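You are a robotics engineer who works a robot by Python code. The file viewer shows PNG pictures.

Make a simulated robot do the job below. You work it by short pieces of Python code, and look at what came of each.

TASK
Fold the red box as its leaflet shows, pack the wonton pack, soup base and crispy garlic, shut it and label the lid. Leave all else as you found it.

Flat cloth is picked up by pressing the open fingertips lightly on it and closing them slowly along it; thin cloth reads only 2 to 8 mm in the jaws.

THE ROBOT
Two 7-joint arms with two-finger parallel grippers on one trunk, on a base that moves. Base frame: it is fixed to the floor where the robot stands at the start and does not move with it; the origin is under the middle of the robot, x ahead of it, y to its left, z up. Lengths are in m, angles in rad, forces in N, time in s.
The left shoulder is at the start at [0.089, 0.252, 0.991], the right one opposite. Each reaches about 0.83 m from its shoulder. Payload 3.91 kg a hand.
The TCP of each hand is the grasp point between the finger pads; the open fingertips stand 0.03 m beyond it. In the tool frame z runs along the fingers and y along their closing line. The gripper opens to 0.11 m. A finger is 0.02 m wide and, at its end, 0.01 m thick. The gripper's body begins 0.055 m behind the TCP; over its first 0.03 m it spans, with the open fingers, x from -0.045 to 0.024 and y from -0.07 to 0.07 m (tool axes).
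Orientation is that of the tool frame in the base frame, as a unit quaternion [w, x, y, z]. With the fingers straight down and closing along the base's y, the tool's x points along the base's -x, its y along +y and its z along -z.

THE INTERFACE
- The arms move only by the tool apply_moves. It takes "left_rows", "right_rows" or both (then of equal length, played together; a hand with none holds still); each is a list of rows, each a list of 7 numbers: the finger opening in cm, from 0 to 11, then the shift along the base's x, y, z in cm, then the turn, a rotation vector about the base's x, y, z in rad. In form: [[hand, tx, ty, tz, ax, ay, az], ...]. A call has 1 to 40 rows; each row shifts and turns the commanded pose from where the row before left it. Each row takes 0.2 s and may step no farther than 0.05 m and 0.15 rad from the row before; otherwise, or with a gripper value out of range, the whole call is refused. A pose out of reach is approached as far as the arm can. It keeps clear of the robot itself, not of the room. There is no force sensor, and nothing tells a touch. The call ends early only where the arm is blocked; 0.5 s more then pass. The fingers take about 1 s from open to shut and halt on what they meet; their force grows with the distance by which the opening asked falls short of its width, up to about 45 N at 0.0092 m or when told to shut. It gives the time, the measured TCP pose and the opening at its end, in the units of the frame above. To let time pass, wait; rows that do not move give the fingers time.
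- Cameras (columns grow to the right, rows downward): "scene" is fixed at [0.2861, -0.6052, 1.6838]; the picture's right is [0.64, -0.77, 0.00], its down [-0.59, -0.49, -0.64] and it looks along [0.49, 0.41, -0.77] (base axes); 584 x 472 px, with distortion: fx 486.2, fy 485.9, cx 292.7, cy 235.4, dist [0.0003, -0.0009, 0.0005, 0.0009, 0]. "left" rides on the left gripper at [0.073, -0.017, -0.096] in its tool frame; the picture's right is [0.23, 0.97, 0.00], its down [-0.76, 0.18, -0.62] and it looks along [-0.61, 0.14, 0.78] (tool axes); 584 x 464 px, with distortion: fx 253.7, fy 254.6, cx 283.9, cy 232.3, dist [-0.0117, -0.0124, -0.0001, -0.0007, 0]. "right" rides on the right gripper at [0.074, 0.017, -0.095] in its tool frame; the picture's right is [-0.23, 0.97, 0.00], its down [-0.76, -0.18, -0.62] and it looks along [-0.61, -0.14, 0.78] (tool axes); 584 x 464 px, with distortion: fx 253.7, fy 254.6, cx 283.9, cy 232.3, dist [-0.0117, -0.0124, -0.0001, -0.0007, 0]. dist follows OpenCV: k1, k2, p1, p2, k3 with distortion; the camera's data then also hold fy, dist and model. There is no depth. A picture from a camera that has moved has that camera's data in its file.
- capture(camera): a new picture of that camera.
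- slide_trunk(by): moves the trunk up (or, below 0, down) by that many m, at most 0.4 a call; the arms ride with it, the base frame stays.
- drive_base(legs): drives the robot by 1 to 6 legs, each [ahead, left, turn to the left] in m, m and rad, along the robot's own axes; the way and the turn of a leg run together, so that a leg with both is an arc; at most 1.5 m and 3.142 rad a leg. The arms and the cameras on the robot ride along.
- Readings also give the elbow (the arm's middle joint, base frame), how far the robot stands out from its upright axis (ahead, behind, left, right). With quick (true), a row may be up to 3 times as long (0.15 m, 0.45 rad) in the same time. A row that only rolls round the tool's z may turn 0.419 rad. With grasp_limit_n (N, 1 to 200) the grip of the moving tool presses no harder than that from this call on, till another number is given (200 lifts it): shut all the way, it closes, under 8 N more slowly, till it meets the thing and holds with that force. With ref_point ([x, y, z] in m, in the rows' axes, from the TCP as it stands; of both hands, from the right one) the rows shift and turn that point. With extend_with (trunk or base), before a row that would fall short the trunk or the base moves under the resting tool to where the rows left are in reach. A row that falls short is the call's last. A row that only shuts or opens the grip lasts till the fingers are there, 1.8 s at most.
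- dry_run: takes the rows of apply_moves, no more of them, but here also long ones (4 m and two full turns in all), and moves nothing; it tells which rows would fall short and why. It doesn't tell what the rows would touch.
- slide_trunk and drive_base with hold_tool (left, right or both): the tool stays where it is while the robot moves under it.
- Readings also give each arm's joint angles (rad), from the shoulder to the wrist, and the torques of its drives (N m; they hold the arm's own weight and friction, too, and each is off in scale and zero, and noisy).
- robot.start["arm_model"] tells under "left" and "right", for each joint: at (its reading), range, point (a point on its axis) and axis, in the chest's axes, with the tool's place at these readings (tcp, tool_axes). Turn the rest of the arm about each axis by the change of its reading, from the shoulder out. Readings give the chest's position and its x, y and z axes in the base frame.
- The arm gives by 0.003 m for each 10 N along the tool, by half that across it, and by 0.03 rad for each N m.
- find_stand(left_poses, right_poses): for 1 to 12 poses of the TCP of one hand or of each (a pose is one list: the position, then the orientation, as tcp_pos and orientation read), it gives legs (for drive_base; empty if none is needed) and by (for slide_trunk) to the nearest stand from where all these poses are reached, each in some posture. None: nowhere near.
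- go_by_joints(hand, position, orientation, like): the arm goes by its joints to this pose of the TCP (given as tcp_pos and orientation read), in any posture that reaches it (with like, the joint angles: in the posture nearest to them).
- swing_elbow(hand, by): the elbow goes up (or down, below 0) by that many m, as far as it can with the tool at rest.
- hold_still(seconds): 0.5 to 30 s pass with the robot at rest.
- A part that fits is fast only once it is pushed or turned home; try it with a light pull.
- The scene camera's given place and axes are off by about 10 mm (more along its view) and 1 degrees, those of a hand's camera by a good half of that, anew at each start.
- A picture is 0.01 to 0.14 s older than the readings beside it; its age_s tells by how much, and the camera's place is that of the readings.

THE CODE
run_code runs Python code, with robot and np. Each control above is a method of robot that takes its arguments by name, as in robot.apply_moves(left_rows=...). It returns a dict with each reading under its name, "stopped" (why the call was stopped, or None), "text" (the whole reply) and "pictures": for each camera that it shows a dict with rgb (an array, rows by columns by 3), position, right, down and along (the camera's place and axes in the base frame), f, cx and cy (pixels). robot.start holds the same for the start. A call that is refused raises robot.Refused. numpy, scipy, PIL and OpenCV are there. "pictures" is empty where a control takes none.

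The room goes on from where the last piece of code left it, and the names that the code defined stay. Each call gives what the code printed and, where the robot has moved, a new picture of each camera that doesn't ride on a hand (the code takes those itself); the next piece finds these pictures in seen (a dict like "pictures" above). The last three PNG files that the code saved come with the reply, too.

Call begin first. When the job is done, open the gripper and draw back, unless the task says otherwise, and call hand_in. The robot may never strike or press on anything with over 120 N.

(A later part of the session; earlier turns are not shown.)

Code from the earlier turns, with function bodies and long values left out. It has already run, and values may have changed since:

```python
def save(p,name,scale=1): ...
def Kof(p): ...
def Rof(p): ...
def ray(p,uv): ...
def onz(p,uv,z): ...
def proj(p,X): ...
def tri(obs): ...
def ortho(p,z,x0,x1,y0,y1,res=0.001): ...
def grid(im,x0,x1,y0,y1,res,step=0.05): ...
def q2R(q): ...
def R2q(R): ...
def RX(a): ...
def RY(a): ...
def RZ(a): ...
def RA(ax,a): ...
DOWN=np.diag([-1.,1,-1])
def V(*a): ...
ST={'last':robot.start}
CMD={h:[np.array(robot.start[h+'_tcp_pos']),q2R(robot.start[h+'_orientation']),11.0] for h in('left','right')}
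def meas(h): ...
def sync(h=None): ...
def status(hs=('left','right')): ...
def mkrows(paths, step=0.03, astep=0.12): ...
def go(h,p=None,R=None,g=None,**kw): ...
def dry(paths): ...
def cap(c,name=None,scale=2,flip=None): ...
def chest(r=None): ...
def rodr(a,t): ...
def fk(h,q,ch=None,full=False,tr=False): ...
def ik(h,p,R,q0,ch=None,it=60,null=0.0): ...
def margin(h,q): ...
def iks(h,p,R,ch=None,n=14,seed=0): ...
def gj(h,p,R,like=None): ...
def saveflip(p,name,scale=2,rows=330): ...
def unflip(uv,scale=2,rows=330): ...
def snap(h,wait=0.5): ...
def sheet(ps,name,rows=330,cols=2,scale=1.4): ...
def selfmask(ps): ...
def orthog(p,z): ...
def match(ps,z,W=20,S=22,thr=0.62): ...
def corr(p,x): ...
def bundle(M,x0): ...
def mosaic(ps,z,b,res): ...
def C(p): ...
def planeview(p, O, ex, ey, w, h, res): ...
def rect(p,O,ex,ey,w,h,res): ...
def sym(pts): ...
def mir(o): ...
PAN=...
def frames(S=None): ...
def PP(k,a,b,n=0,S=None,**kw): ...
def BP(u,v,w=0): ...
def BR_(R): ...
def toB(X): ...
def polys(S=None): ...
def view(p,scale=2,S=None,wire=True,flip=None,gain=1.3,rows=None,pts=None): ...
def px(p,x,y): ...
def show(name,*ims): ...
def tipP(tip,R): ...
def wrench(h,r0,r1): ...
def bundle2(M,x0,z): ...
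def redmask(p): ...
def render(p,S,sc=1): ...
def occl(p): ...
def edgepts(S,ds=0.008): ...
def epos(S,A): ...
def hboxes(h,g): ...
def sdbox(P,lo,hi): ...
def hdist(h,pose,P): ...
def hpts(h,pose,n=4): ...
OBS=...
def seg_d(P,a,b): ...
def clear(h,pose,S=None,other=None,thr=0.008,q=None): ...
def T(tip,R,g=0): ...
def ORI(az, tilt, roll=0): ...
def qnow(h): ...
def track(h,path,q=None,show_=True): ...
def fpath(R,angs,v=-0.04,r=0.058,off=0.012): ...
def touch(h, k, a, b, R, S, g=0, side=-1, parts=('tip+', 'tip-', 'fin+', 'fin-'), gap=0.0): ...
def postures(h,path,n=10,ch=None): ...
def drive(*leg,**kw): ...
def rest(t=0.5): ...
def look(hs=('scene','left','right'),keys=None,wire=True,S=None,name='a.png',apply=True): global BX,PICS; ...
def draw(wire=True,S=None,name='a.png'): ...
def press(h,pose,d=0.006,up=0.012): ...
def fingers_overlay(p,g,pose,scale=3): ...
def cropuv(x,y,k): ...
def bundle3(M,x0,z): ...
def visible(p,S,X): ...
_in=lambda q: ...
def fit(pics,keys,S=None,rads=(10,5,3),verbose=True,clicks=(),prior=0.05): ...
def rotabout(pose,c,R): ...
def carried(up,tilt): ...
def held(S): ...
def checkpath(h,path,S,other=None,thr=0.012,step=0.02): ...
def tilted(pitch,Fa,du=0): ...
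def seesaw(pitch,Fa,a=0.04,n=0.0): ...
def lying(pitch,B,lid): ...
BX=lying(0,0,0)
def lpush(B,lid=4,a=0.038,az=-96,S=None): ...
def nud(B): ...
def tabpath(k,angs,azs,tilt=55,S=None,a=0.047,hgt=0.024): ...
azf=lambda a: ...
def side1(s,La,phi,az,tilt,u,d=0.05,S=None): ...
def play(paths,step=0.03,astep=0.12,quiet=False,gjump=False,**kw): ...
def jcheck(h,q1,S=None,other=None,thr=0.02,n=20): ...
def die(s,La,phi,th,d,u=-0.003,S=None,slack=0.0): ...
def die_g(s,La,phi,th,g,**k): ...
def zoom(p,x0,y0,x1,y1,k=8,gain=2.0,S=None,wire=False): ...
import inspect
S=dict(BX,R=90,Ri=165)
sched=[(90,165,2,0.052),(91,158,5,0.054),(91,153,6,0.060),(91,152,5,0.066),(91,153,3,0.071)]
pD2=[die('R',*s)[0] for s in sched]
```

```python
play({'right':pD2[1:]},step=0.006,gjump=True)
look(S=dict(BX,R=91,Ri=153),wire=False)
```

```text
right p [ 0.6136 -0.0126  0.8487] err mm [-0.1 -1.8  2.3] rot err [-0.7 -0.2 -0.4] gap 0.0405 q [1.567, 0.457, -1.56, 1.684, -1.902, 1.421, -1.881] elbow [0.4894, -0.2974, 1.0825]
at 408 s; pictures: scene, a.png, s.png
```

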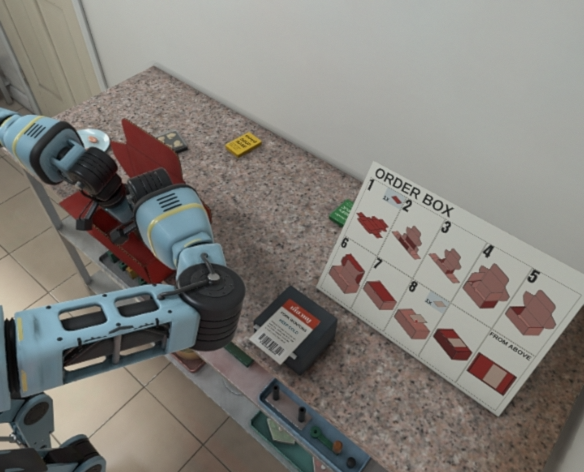

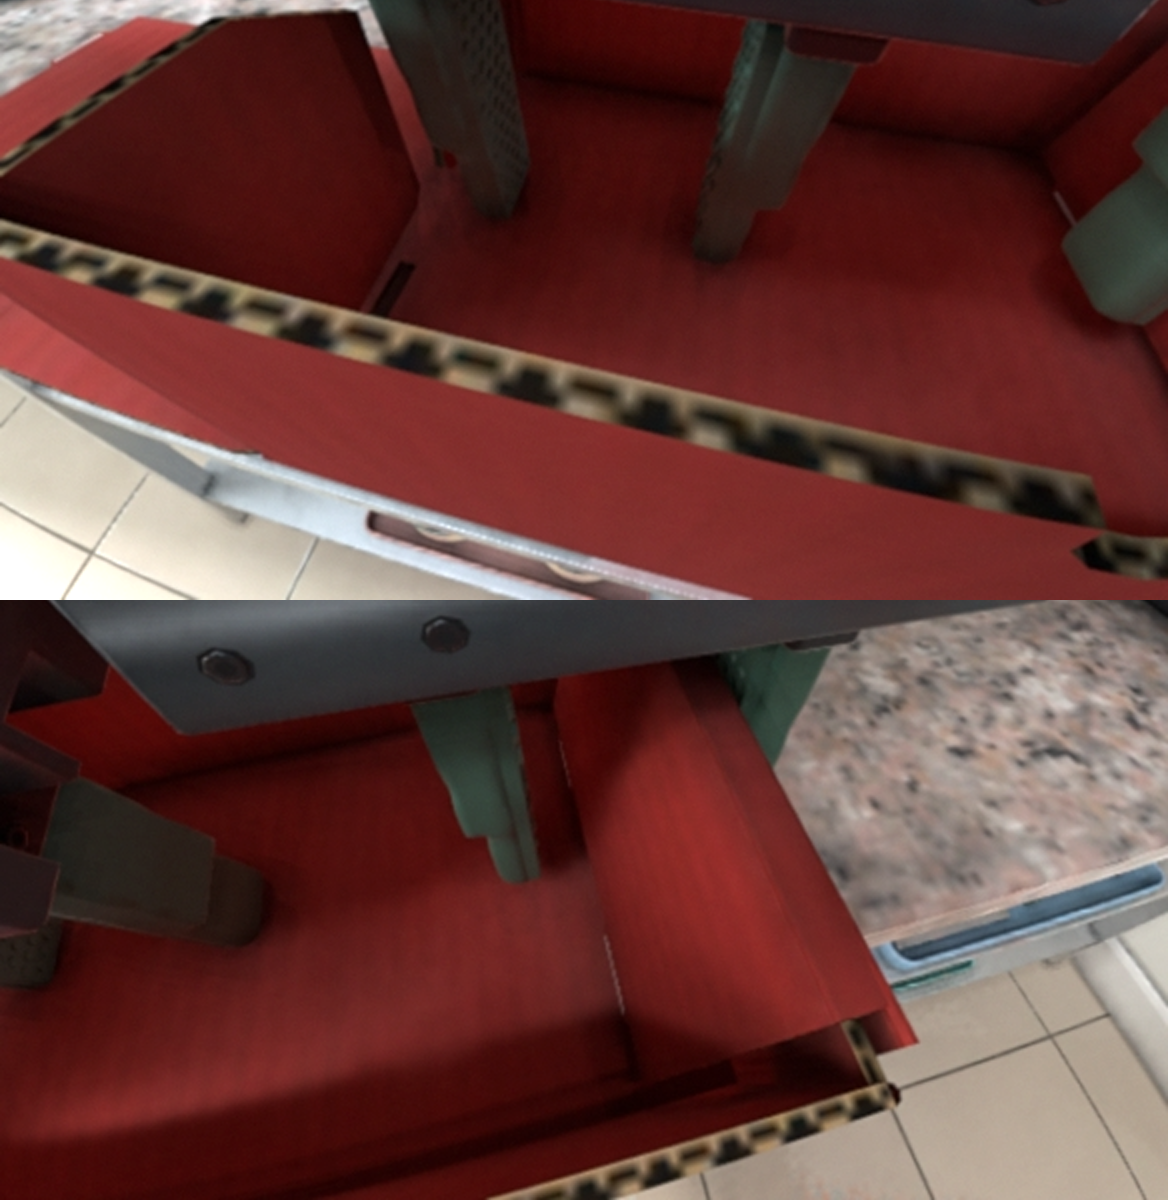

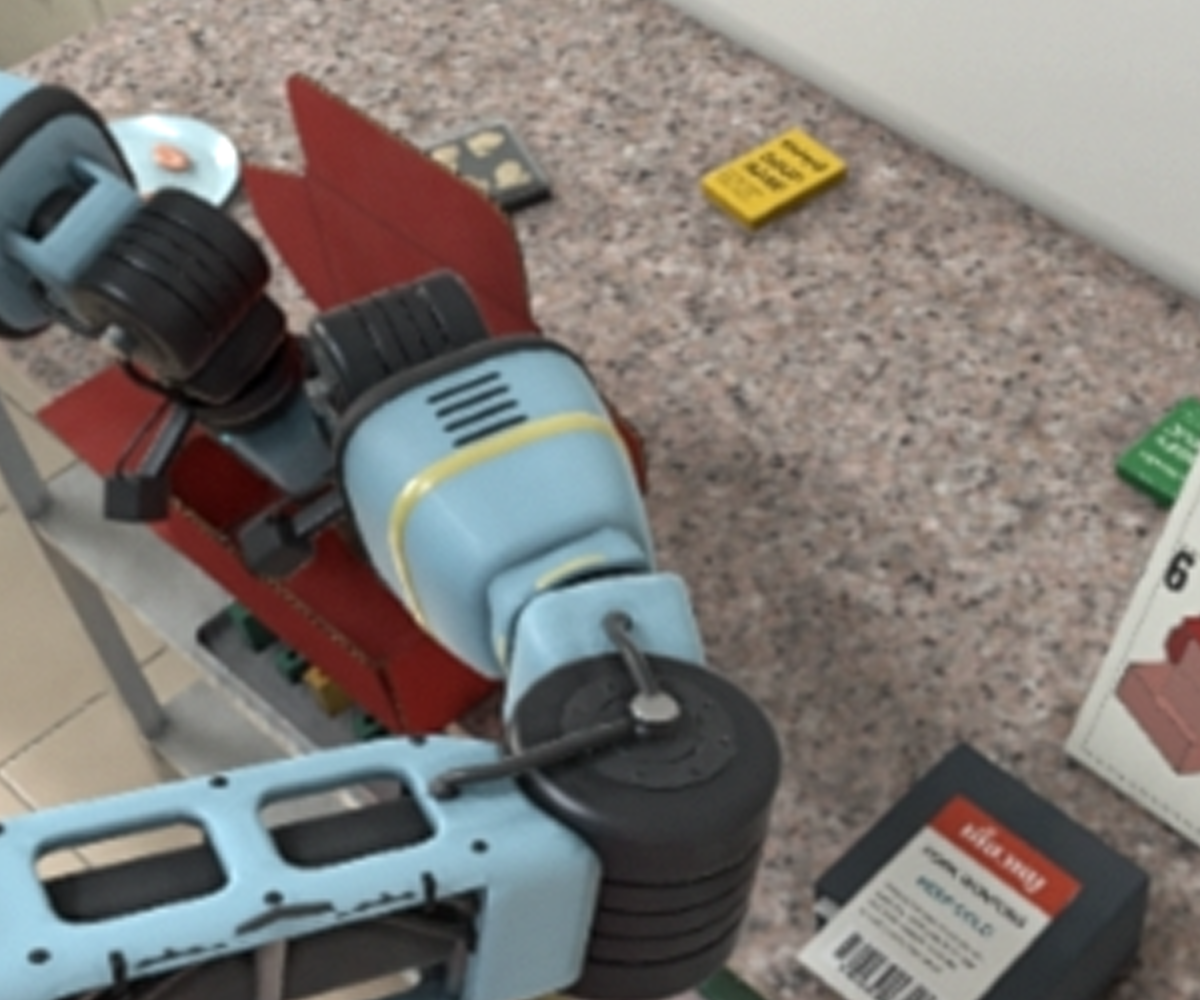

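```python
S=dict(BX,R=91,Ri=163)
pr=PICS['right']; pl=PICS['left']
show('b.png',zoom(pr,520,80,960,560,k=5,gain=2.5,S=S,wire=True))
show('c.png',zoom(pr,520,80,960,560,k=5,gain=2.5),)
show('d.png',zoom(pl,900,60,1168,460,k=6,gain=2.5))
```

```text
at 408 s; pictures: b.png, c.png, d.png
```

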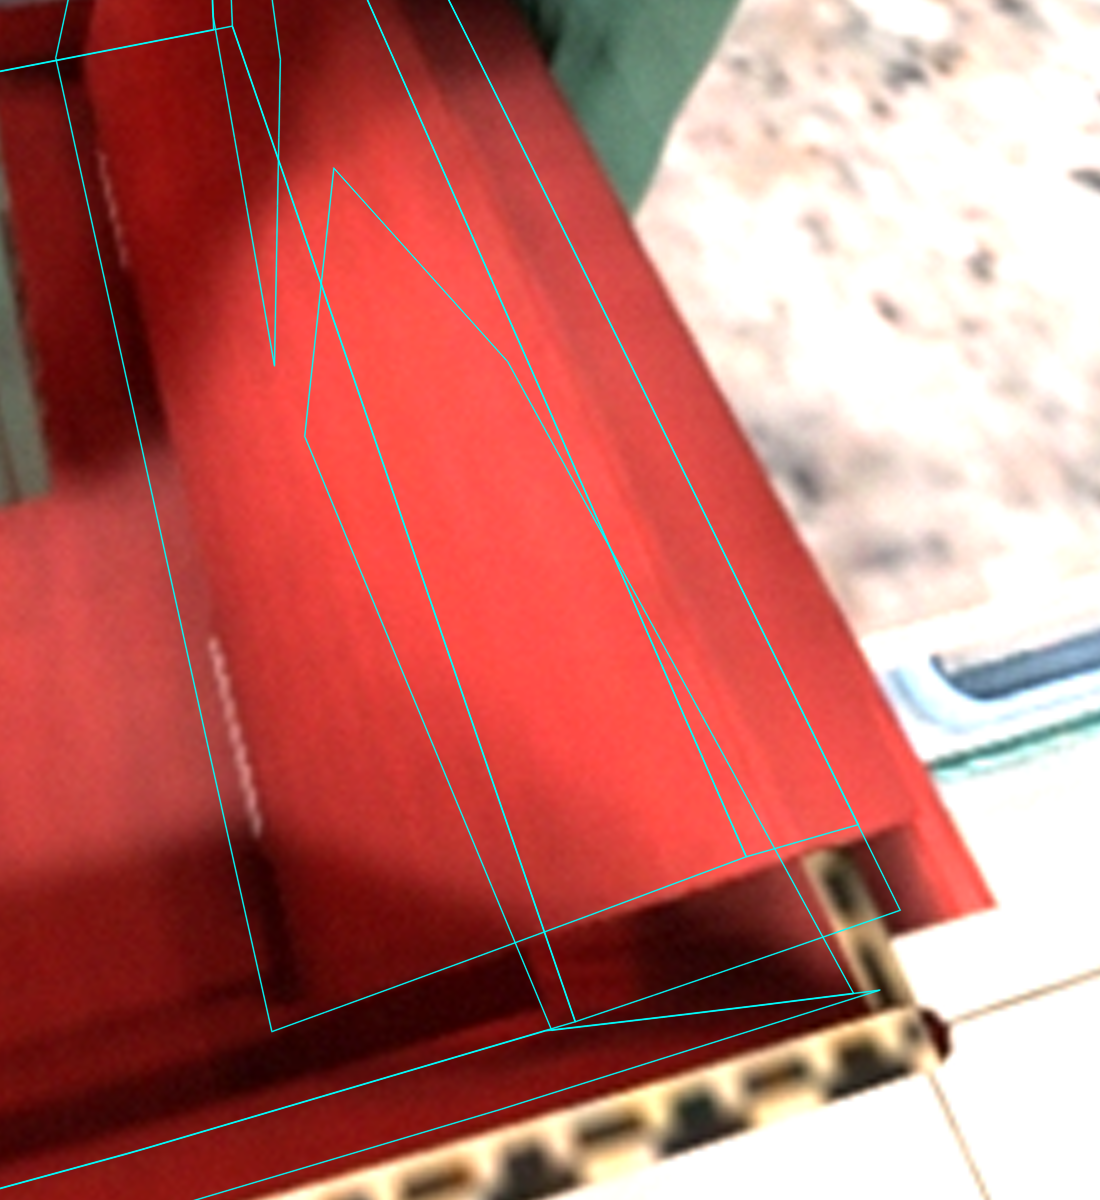

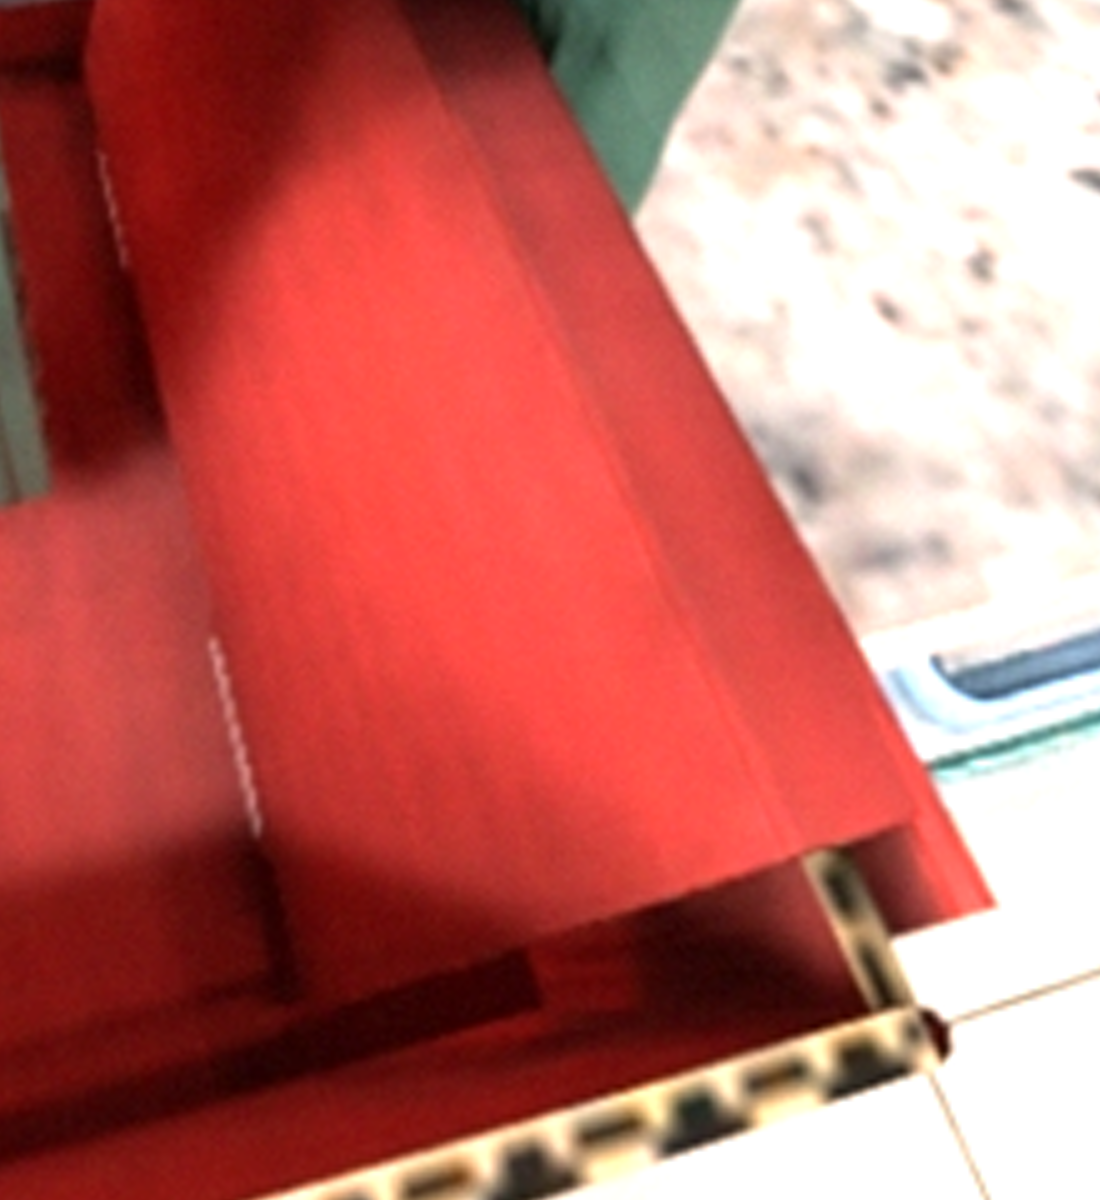

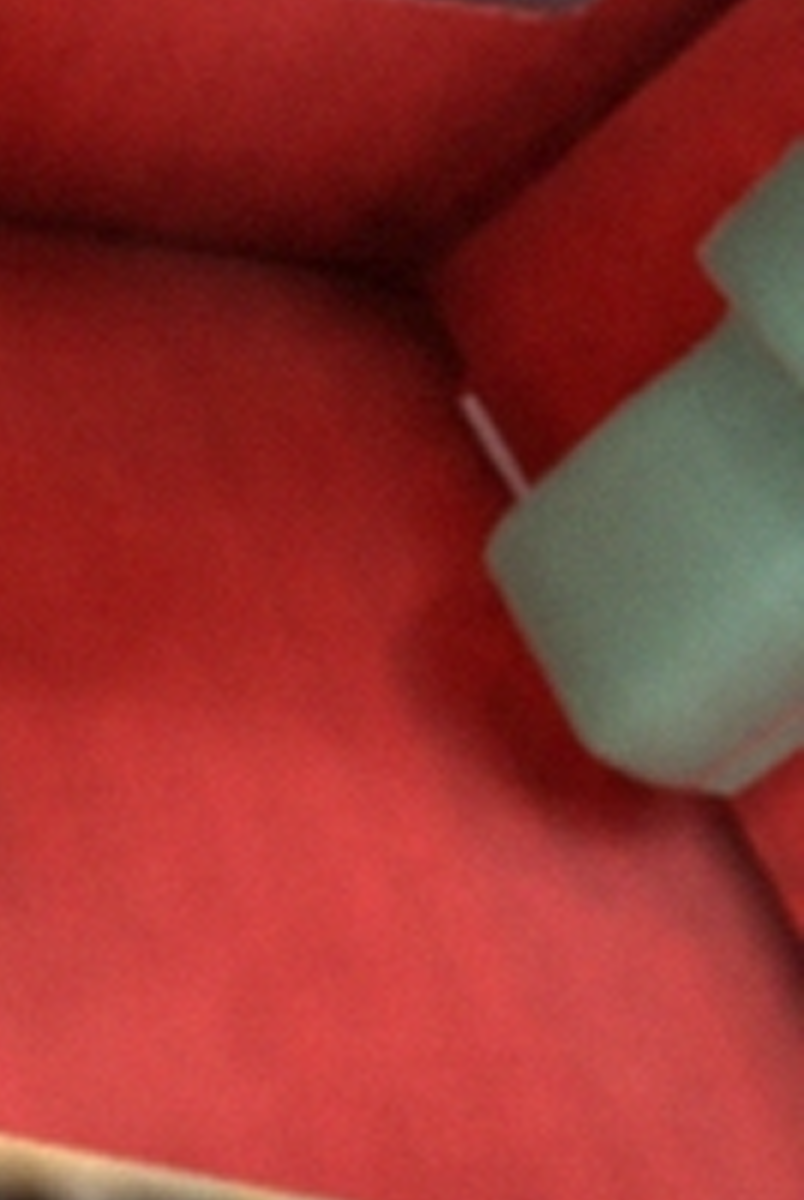

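```python
R0=BR_(RX(0.5)@DOWN)
def pin(s,gap,w=0.0105,th=0.5,u=-0.003,vo=0.1043):
    sg=1 if s=='R' else -1; R=BR_(RX(sg*th)@DOWN)
    tip=BP(u,-sg*vo,w)+R[:,1]*sg*gap/2
    return tipP(tip,R),R
P=pin('R',0.032); go('right',P[0],P[1],3.2,step=0.005)
gap=0.028
for i in range(6):
    P=pin('R',max(gap-0.003,0.008)); g=max(0,gap*100-1.2)
    play({'right':[(P[0],P[1],g)]},gjump=True,quiet=True); r=rest(0.6); new=r['right_opening'] if 'right_opening' in r else meas('right')[2]
    print(i,round(g,2),new,np.round((meas('right')[0]-CMD['right'][0])*1000,1))
    if new>gap-0.001 and i>0: break
    gap=new
    if gap<0.0095: break
look(S=dict(BX,R=90,Ri=175),wire=False)
```

```text
right p [ 0.6147 -0.0163  0.8432] err mm [ 1.1 -2.3  2.3] rot err [-0.8  0.1 -0.1] gap 0.0325 q [1.573, 0.438, -1.58, 1.663, -1.909, 1.449, -1.878] elbow [0.4934, -0.2946, 1.0815]
Traceback (most recent call last):
  File "code89", line 10, in <module>
    play({'right':[(P[0],P[1],g)]},gjump=True,quiet=True); r=rest(0.6); new=r['right_opening'] if 'right_opening' in r else meas('right')[2]
                                                                                                                            ~~~~~~~~~~~~~^^^
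IndexError: tuple index out of range
at 411 s; pictures: scene
```

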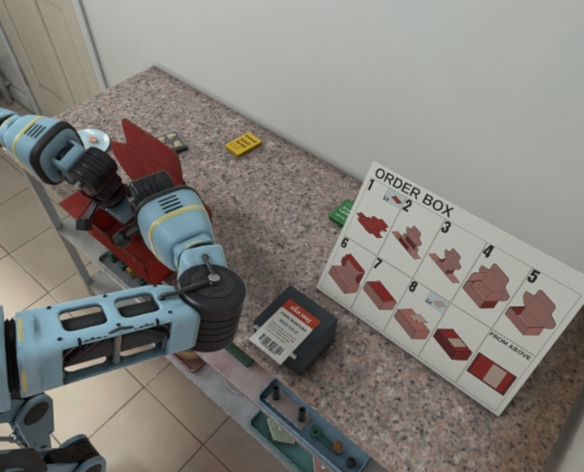

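```python
status()
print([k for k in ST['last']])
```

```text
left p [0.6198 0.126  0.8342] err mm [0.6 0.5 9.4] rot err [ 0.1 -0.2 -0.3] gap 0.048 q [1.508, 0.372, -1.564, 1.702, -2.157, 1.436, -1.794] elbow [0.496, 0.4176, 1.0612]
right p [ 0.6144 -0.0208  0.8427] err mm [ 0.8 -3.3  1.8] rot err [ 0.2  0.  -0.1] gap 0.0208 q [1.569, 0.461, -1.574, 1.679, -1.911, 1.433, -1.887] elbow [0.4926, -0.3013, 1.0814]
['stopped', 'text', 'time', 'left_tcp_pos', 'left_orientation', 'left_finger_gap', 'left_joint angles', 'left_joint torques', 'left_elbow', 'right_tcp_pos', 'right_orientation', 'right_finger_gap', 'right_joint angles', 'right_joint torques', 'right_elbow', 'trunk travel left (down, up)', 'robot x, y, heading', 'stands out', 'chest position', 'chest axes', 'pictures']
at 411 s; pictures: none, as the robot has not moved
```

```python
gap=0.0208
for i in range(6):
    P=pin('R',max(gap-0.003,0.008),vo=0.1033); g=max(0,gap*100-1.2)
    play({'right':[(P[0],P[1],g)]},gjump=True,quiet=True); r=rest(0.6); new=r['right_finger_gap']
    print(i,round(g,2),new,np.round((meas('right')[0]-CMD['right'][0])*1000,1))
    if new>gap-0.001 and i>0: break
    gap=new
    if gap<0.0095: break
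look(S=dict(BX,R=90,Ri=175),wire=False)
```

```text
0 0.88 0.0138 [ 1.3 -3.5  2.4]
1 0.18 0.0085 [ 1.4 -1.2  1.9]
at 414 s; pictures: scene, a.png, s.png
```

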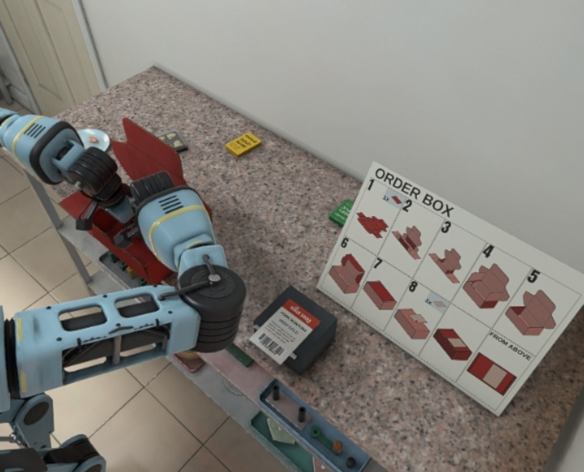

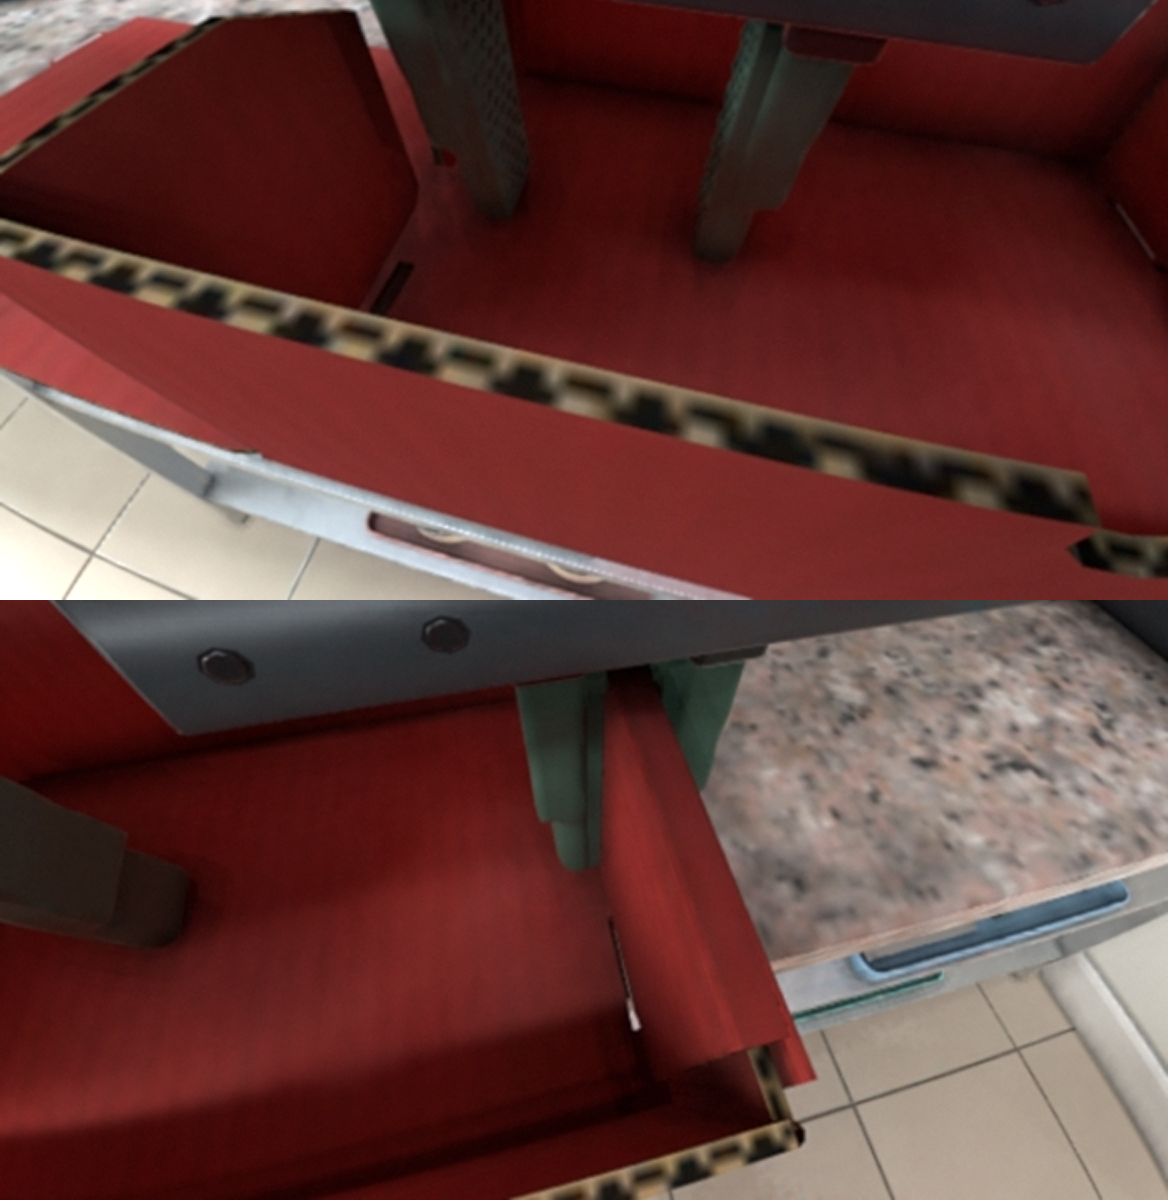

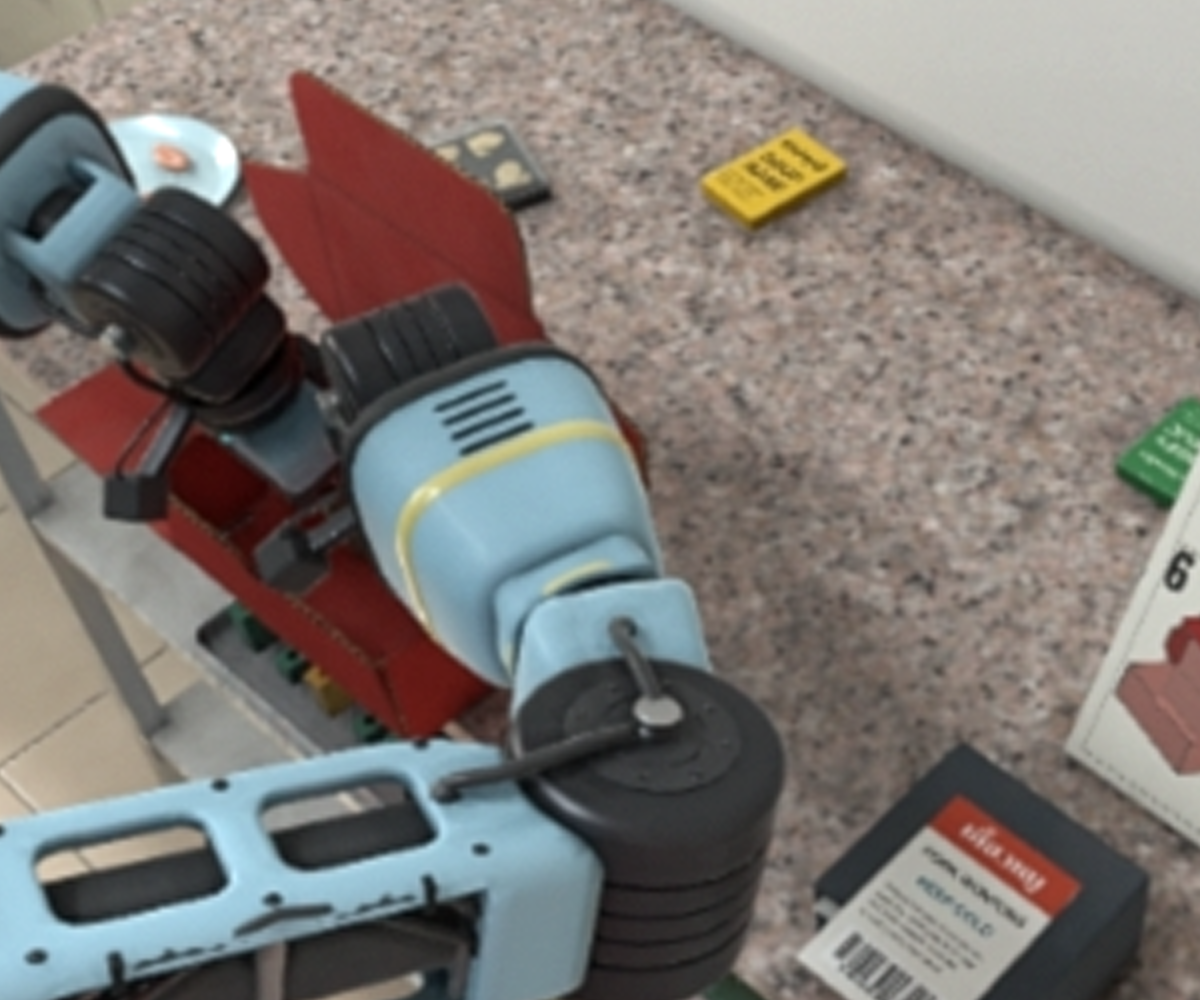

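```python
play({'right':[(None,None,0)]},gjump=True,quiet=True); r=rest(0.8); print(r['right_finger_gap'])
go('right',g=2.0); rest(0.5); go('right',g=4.5)
look(S=dict(BX,R=90,Ri=180),wire=False)
pr=PICS['right']; show('c.png',zoom(pr,520,80,960,560,k=5,gain=2.5))
```

```text
0.0085
right p [ 0.614  -0.0228  0.8414] err mm [0.5 0.8 0.6] rot err [-0.2 -0.1 -0. ] gap 0.0197 q [1.567, 0.466, -1.578, 1.681, -1.911, 1.431, -1.89] elbow [0.4891, -0.3024, 1.0788]
right p [ 0.615  -0.0226  0.8405] err mm [ 1.5  1.  -0.3] rot err [-0.2 -0.1 -0.1] gap 0.0445 q [1.566, 0.466, -1.58, 1.679, -1.913, 1.431, -1.89] elbow [0.4891, -0.3024, 1.0788]
at 418 s; pictures: scene, a.png, s.png, c.png
```

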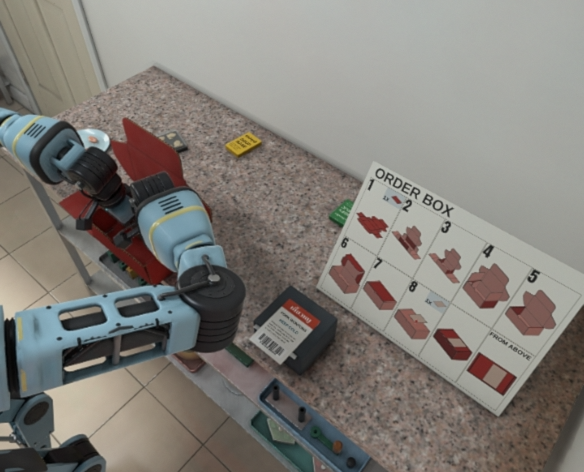

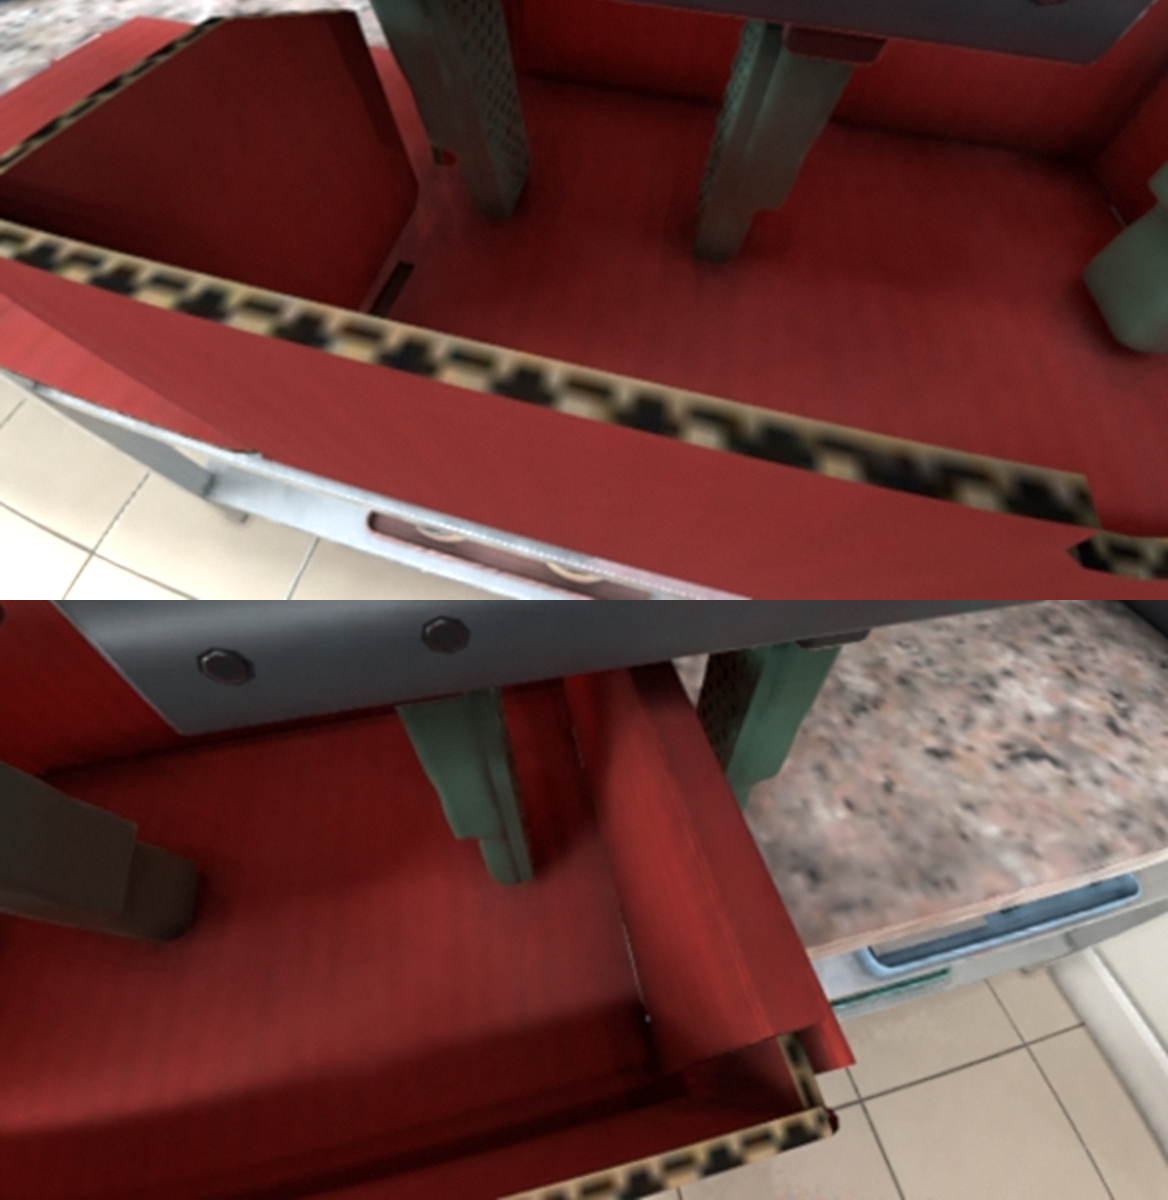

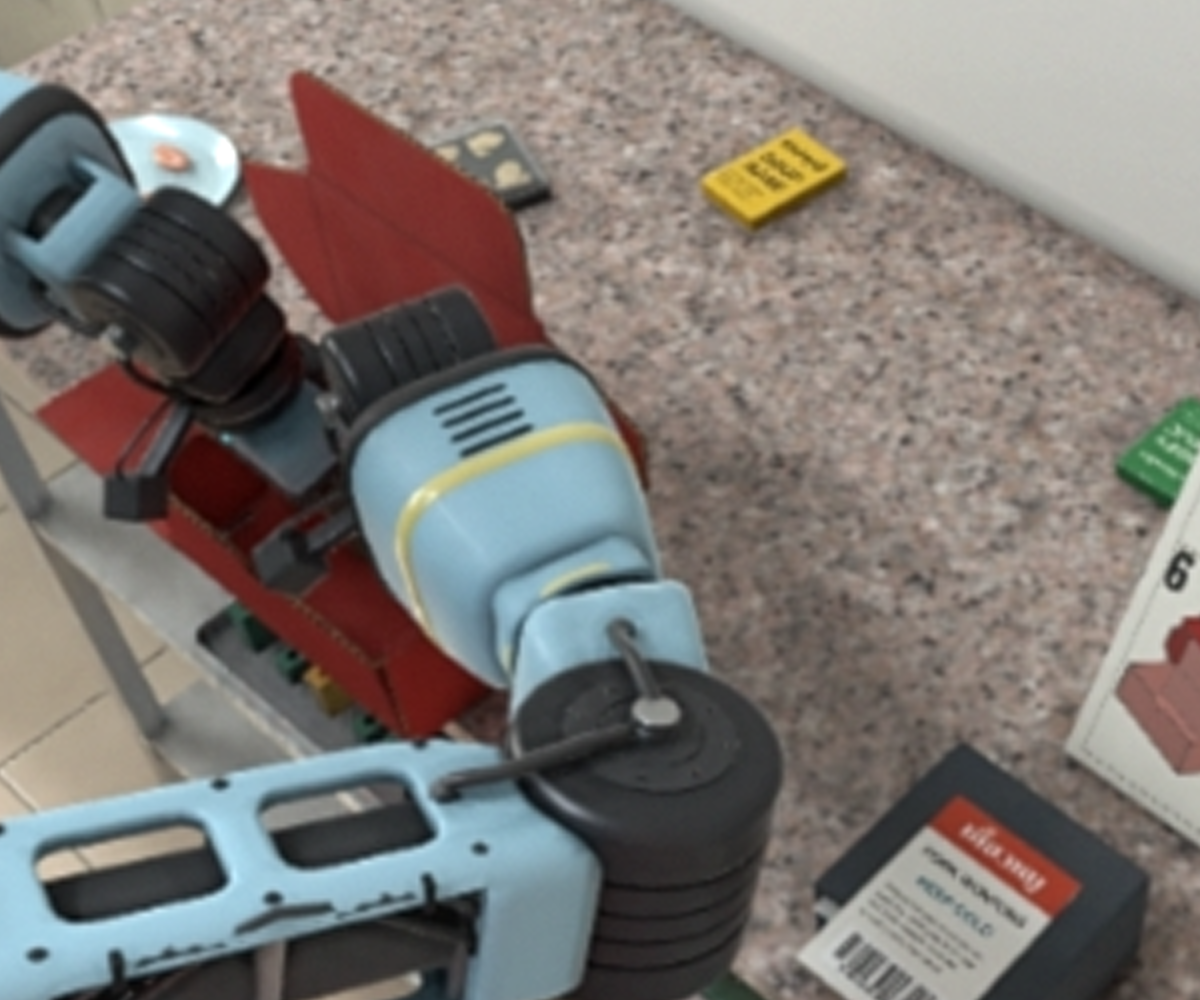

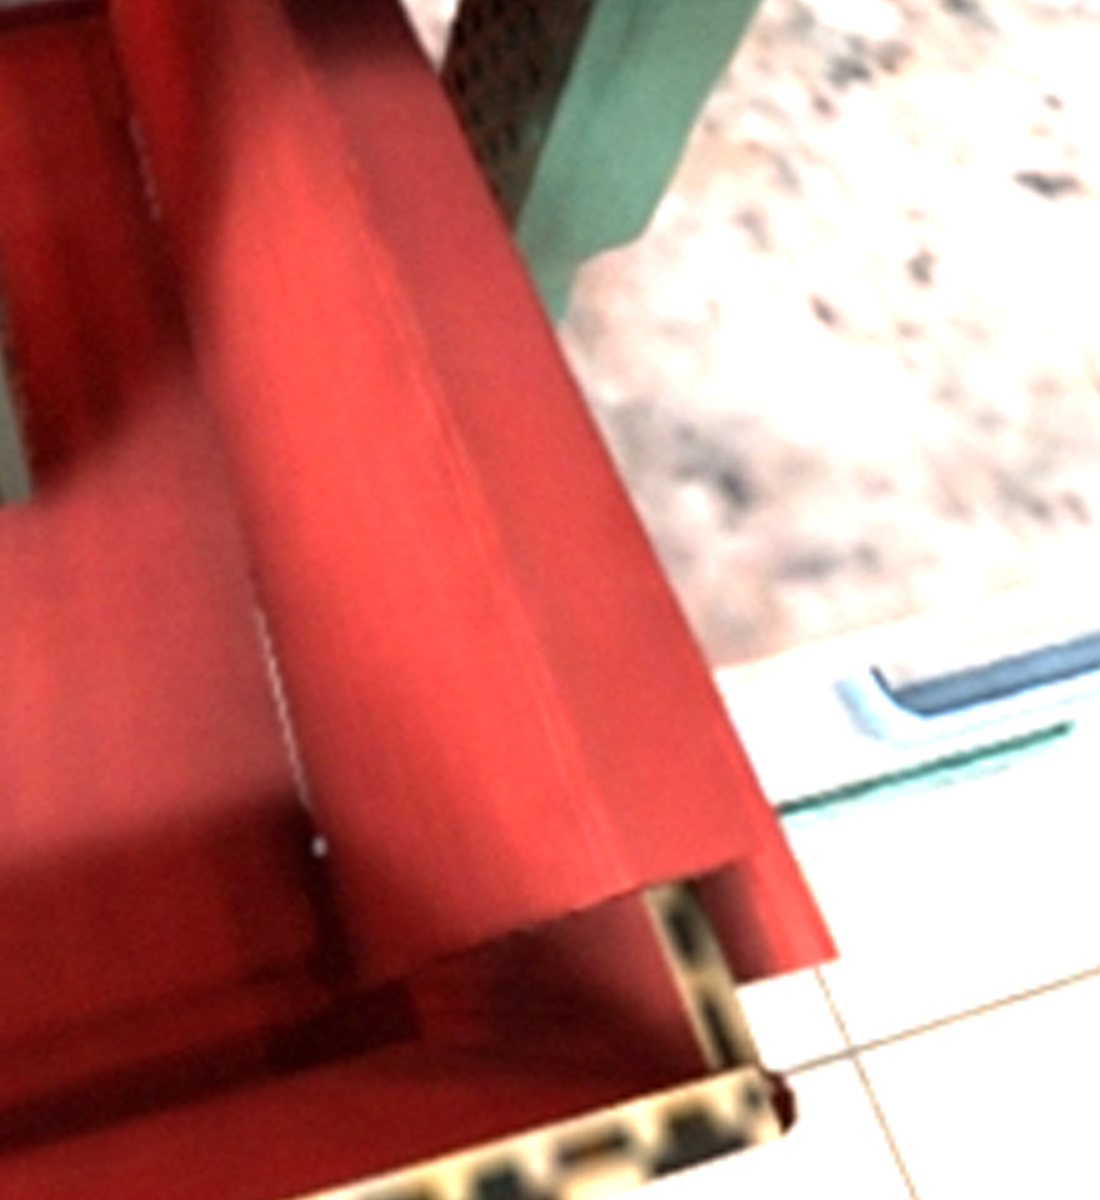

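```python
BX.update(R=89.5,Ri=178,FR=90,BR=90)
go('right',g=3.0,quiet=True)
play({'right':[(CMD['right'][0]+V(0,0,0.11),None,None)]})
play({'left':[(CMD['left'][0]+V(0,0,0.012),None,None),(CMD['left'][0]+V(-0.012,0,0.13),None,None)]})
look(keys=['x','y','yaw','F','B','lid','FL','BL','R'])
print(OBS)
```

```text
right p [ 0.6129 -0.0224  0.9499] err mm [-0.6  1.2 -0.9] rot err [ 0.1 -0.1 -0. ] gap 0.0294 q [1.735, 0.497, -1.485, 1.796, -1.738, 1.593, -1.84] elbow [0.5008, -0.3113, 1.1377]
left p [0.6078 0.126  0.9557] err mm [0.6 0.5 0.9] rot err [-0.  -0.2 -0.1] gap 0.048 q [1.681, 0.4, -1.44, 1.88, -1.957, 1.646, -1.719] elbow [0.5064, 0.425, 1.1173]
n 230 med px 0.41 x=0.6174 y=0.0772 yaw=-1.3(0.1) F=88.5(0.3) B=87.5(0.4) lid=0.3(0.7) FL=91.5(1.4) BL=93.8(0.7) R=86.8(0.3)
{'table': ((0.573, -0.8, 0.7703), (1.12, 0.65, 0.8003)), 'disp': ((0.597, -0.4, 0.8005), (0.708, -0.277, 0.877)), 'label': ((0.56, -0.375, 0.872), (0.68, -0.293, 0.88)), 'wall': ((1.11, -1, 0), (1.3, 1, 2)), 'plate': ((0.665, 0.41, 0.8005), (0.81, 0.56, 0.825)), 'wonton': ((0.785, 0.25, 0.8003), (0.945, 0.375, 0.822))}
at 421 s; pictures: scene, a.png, s.png
```

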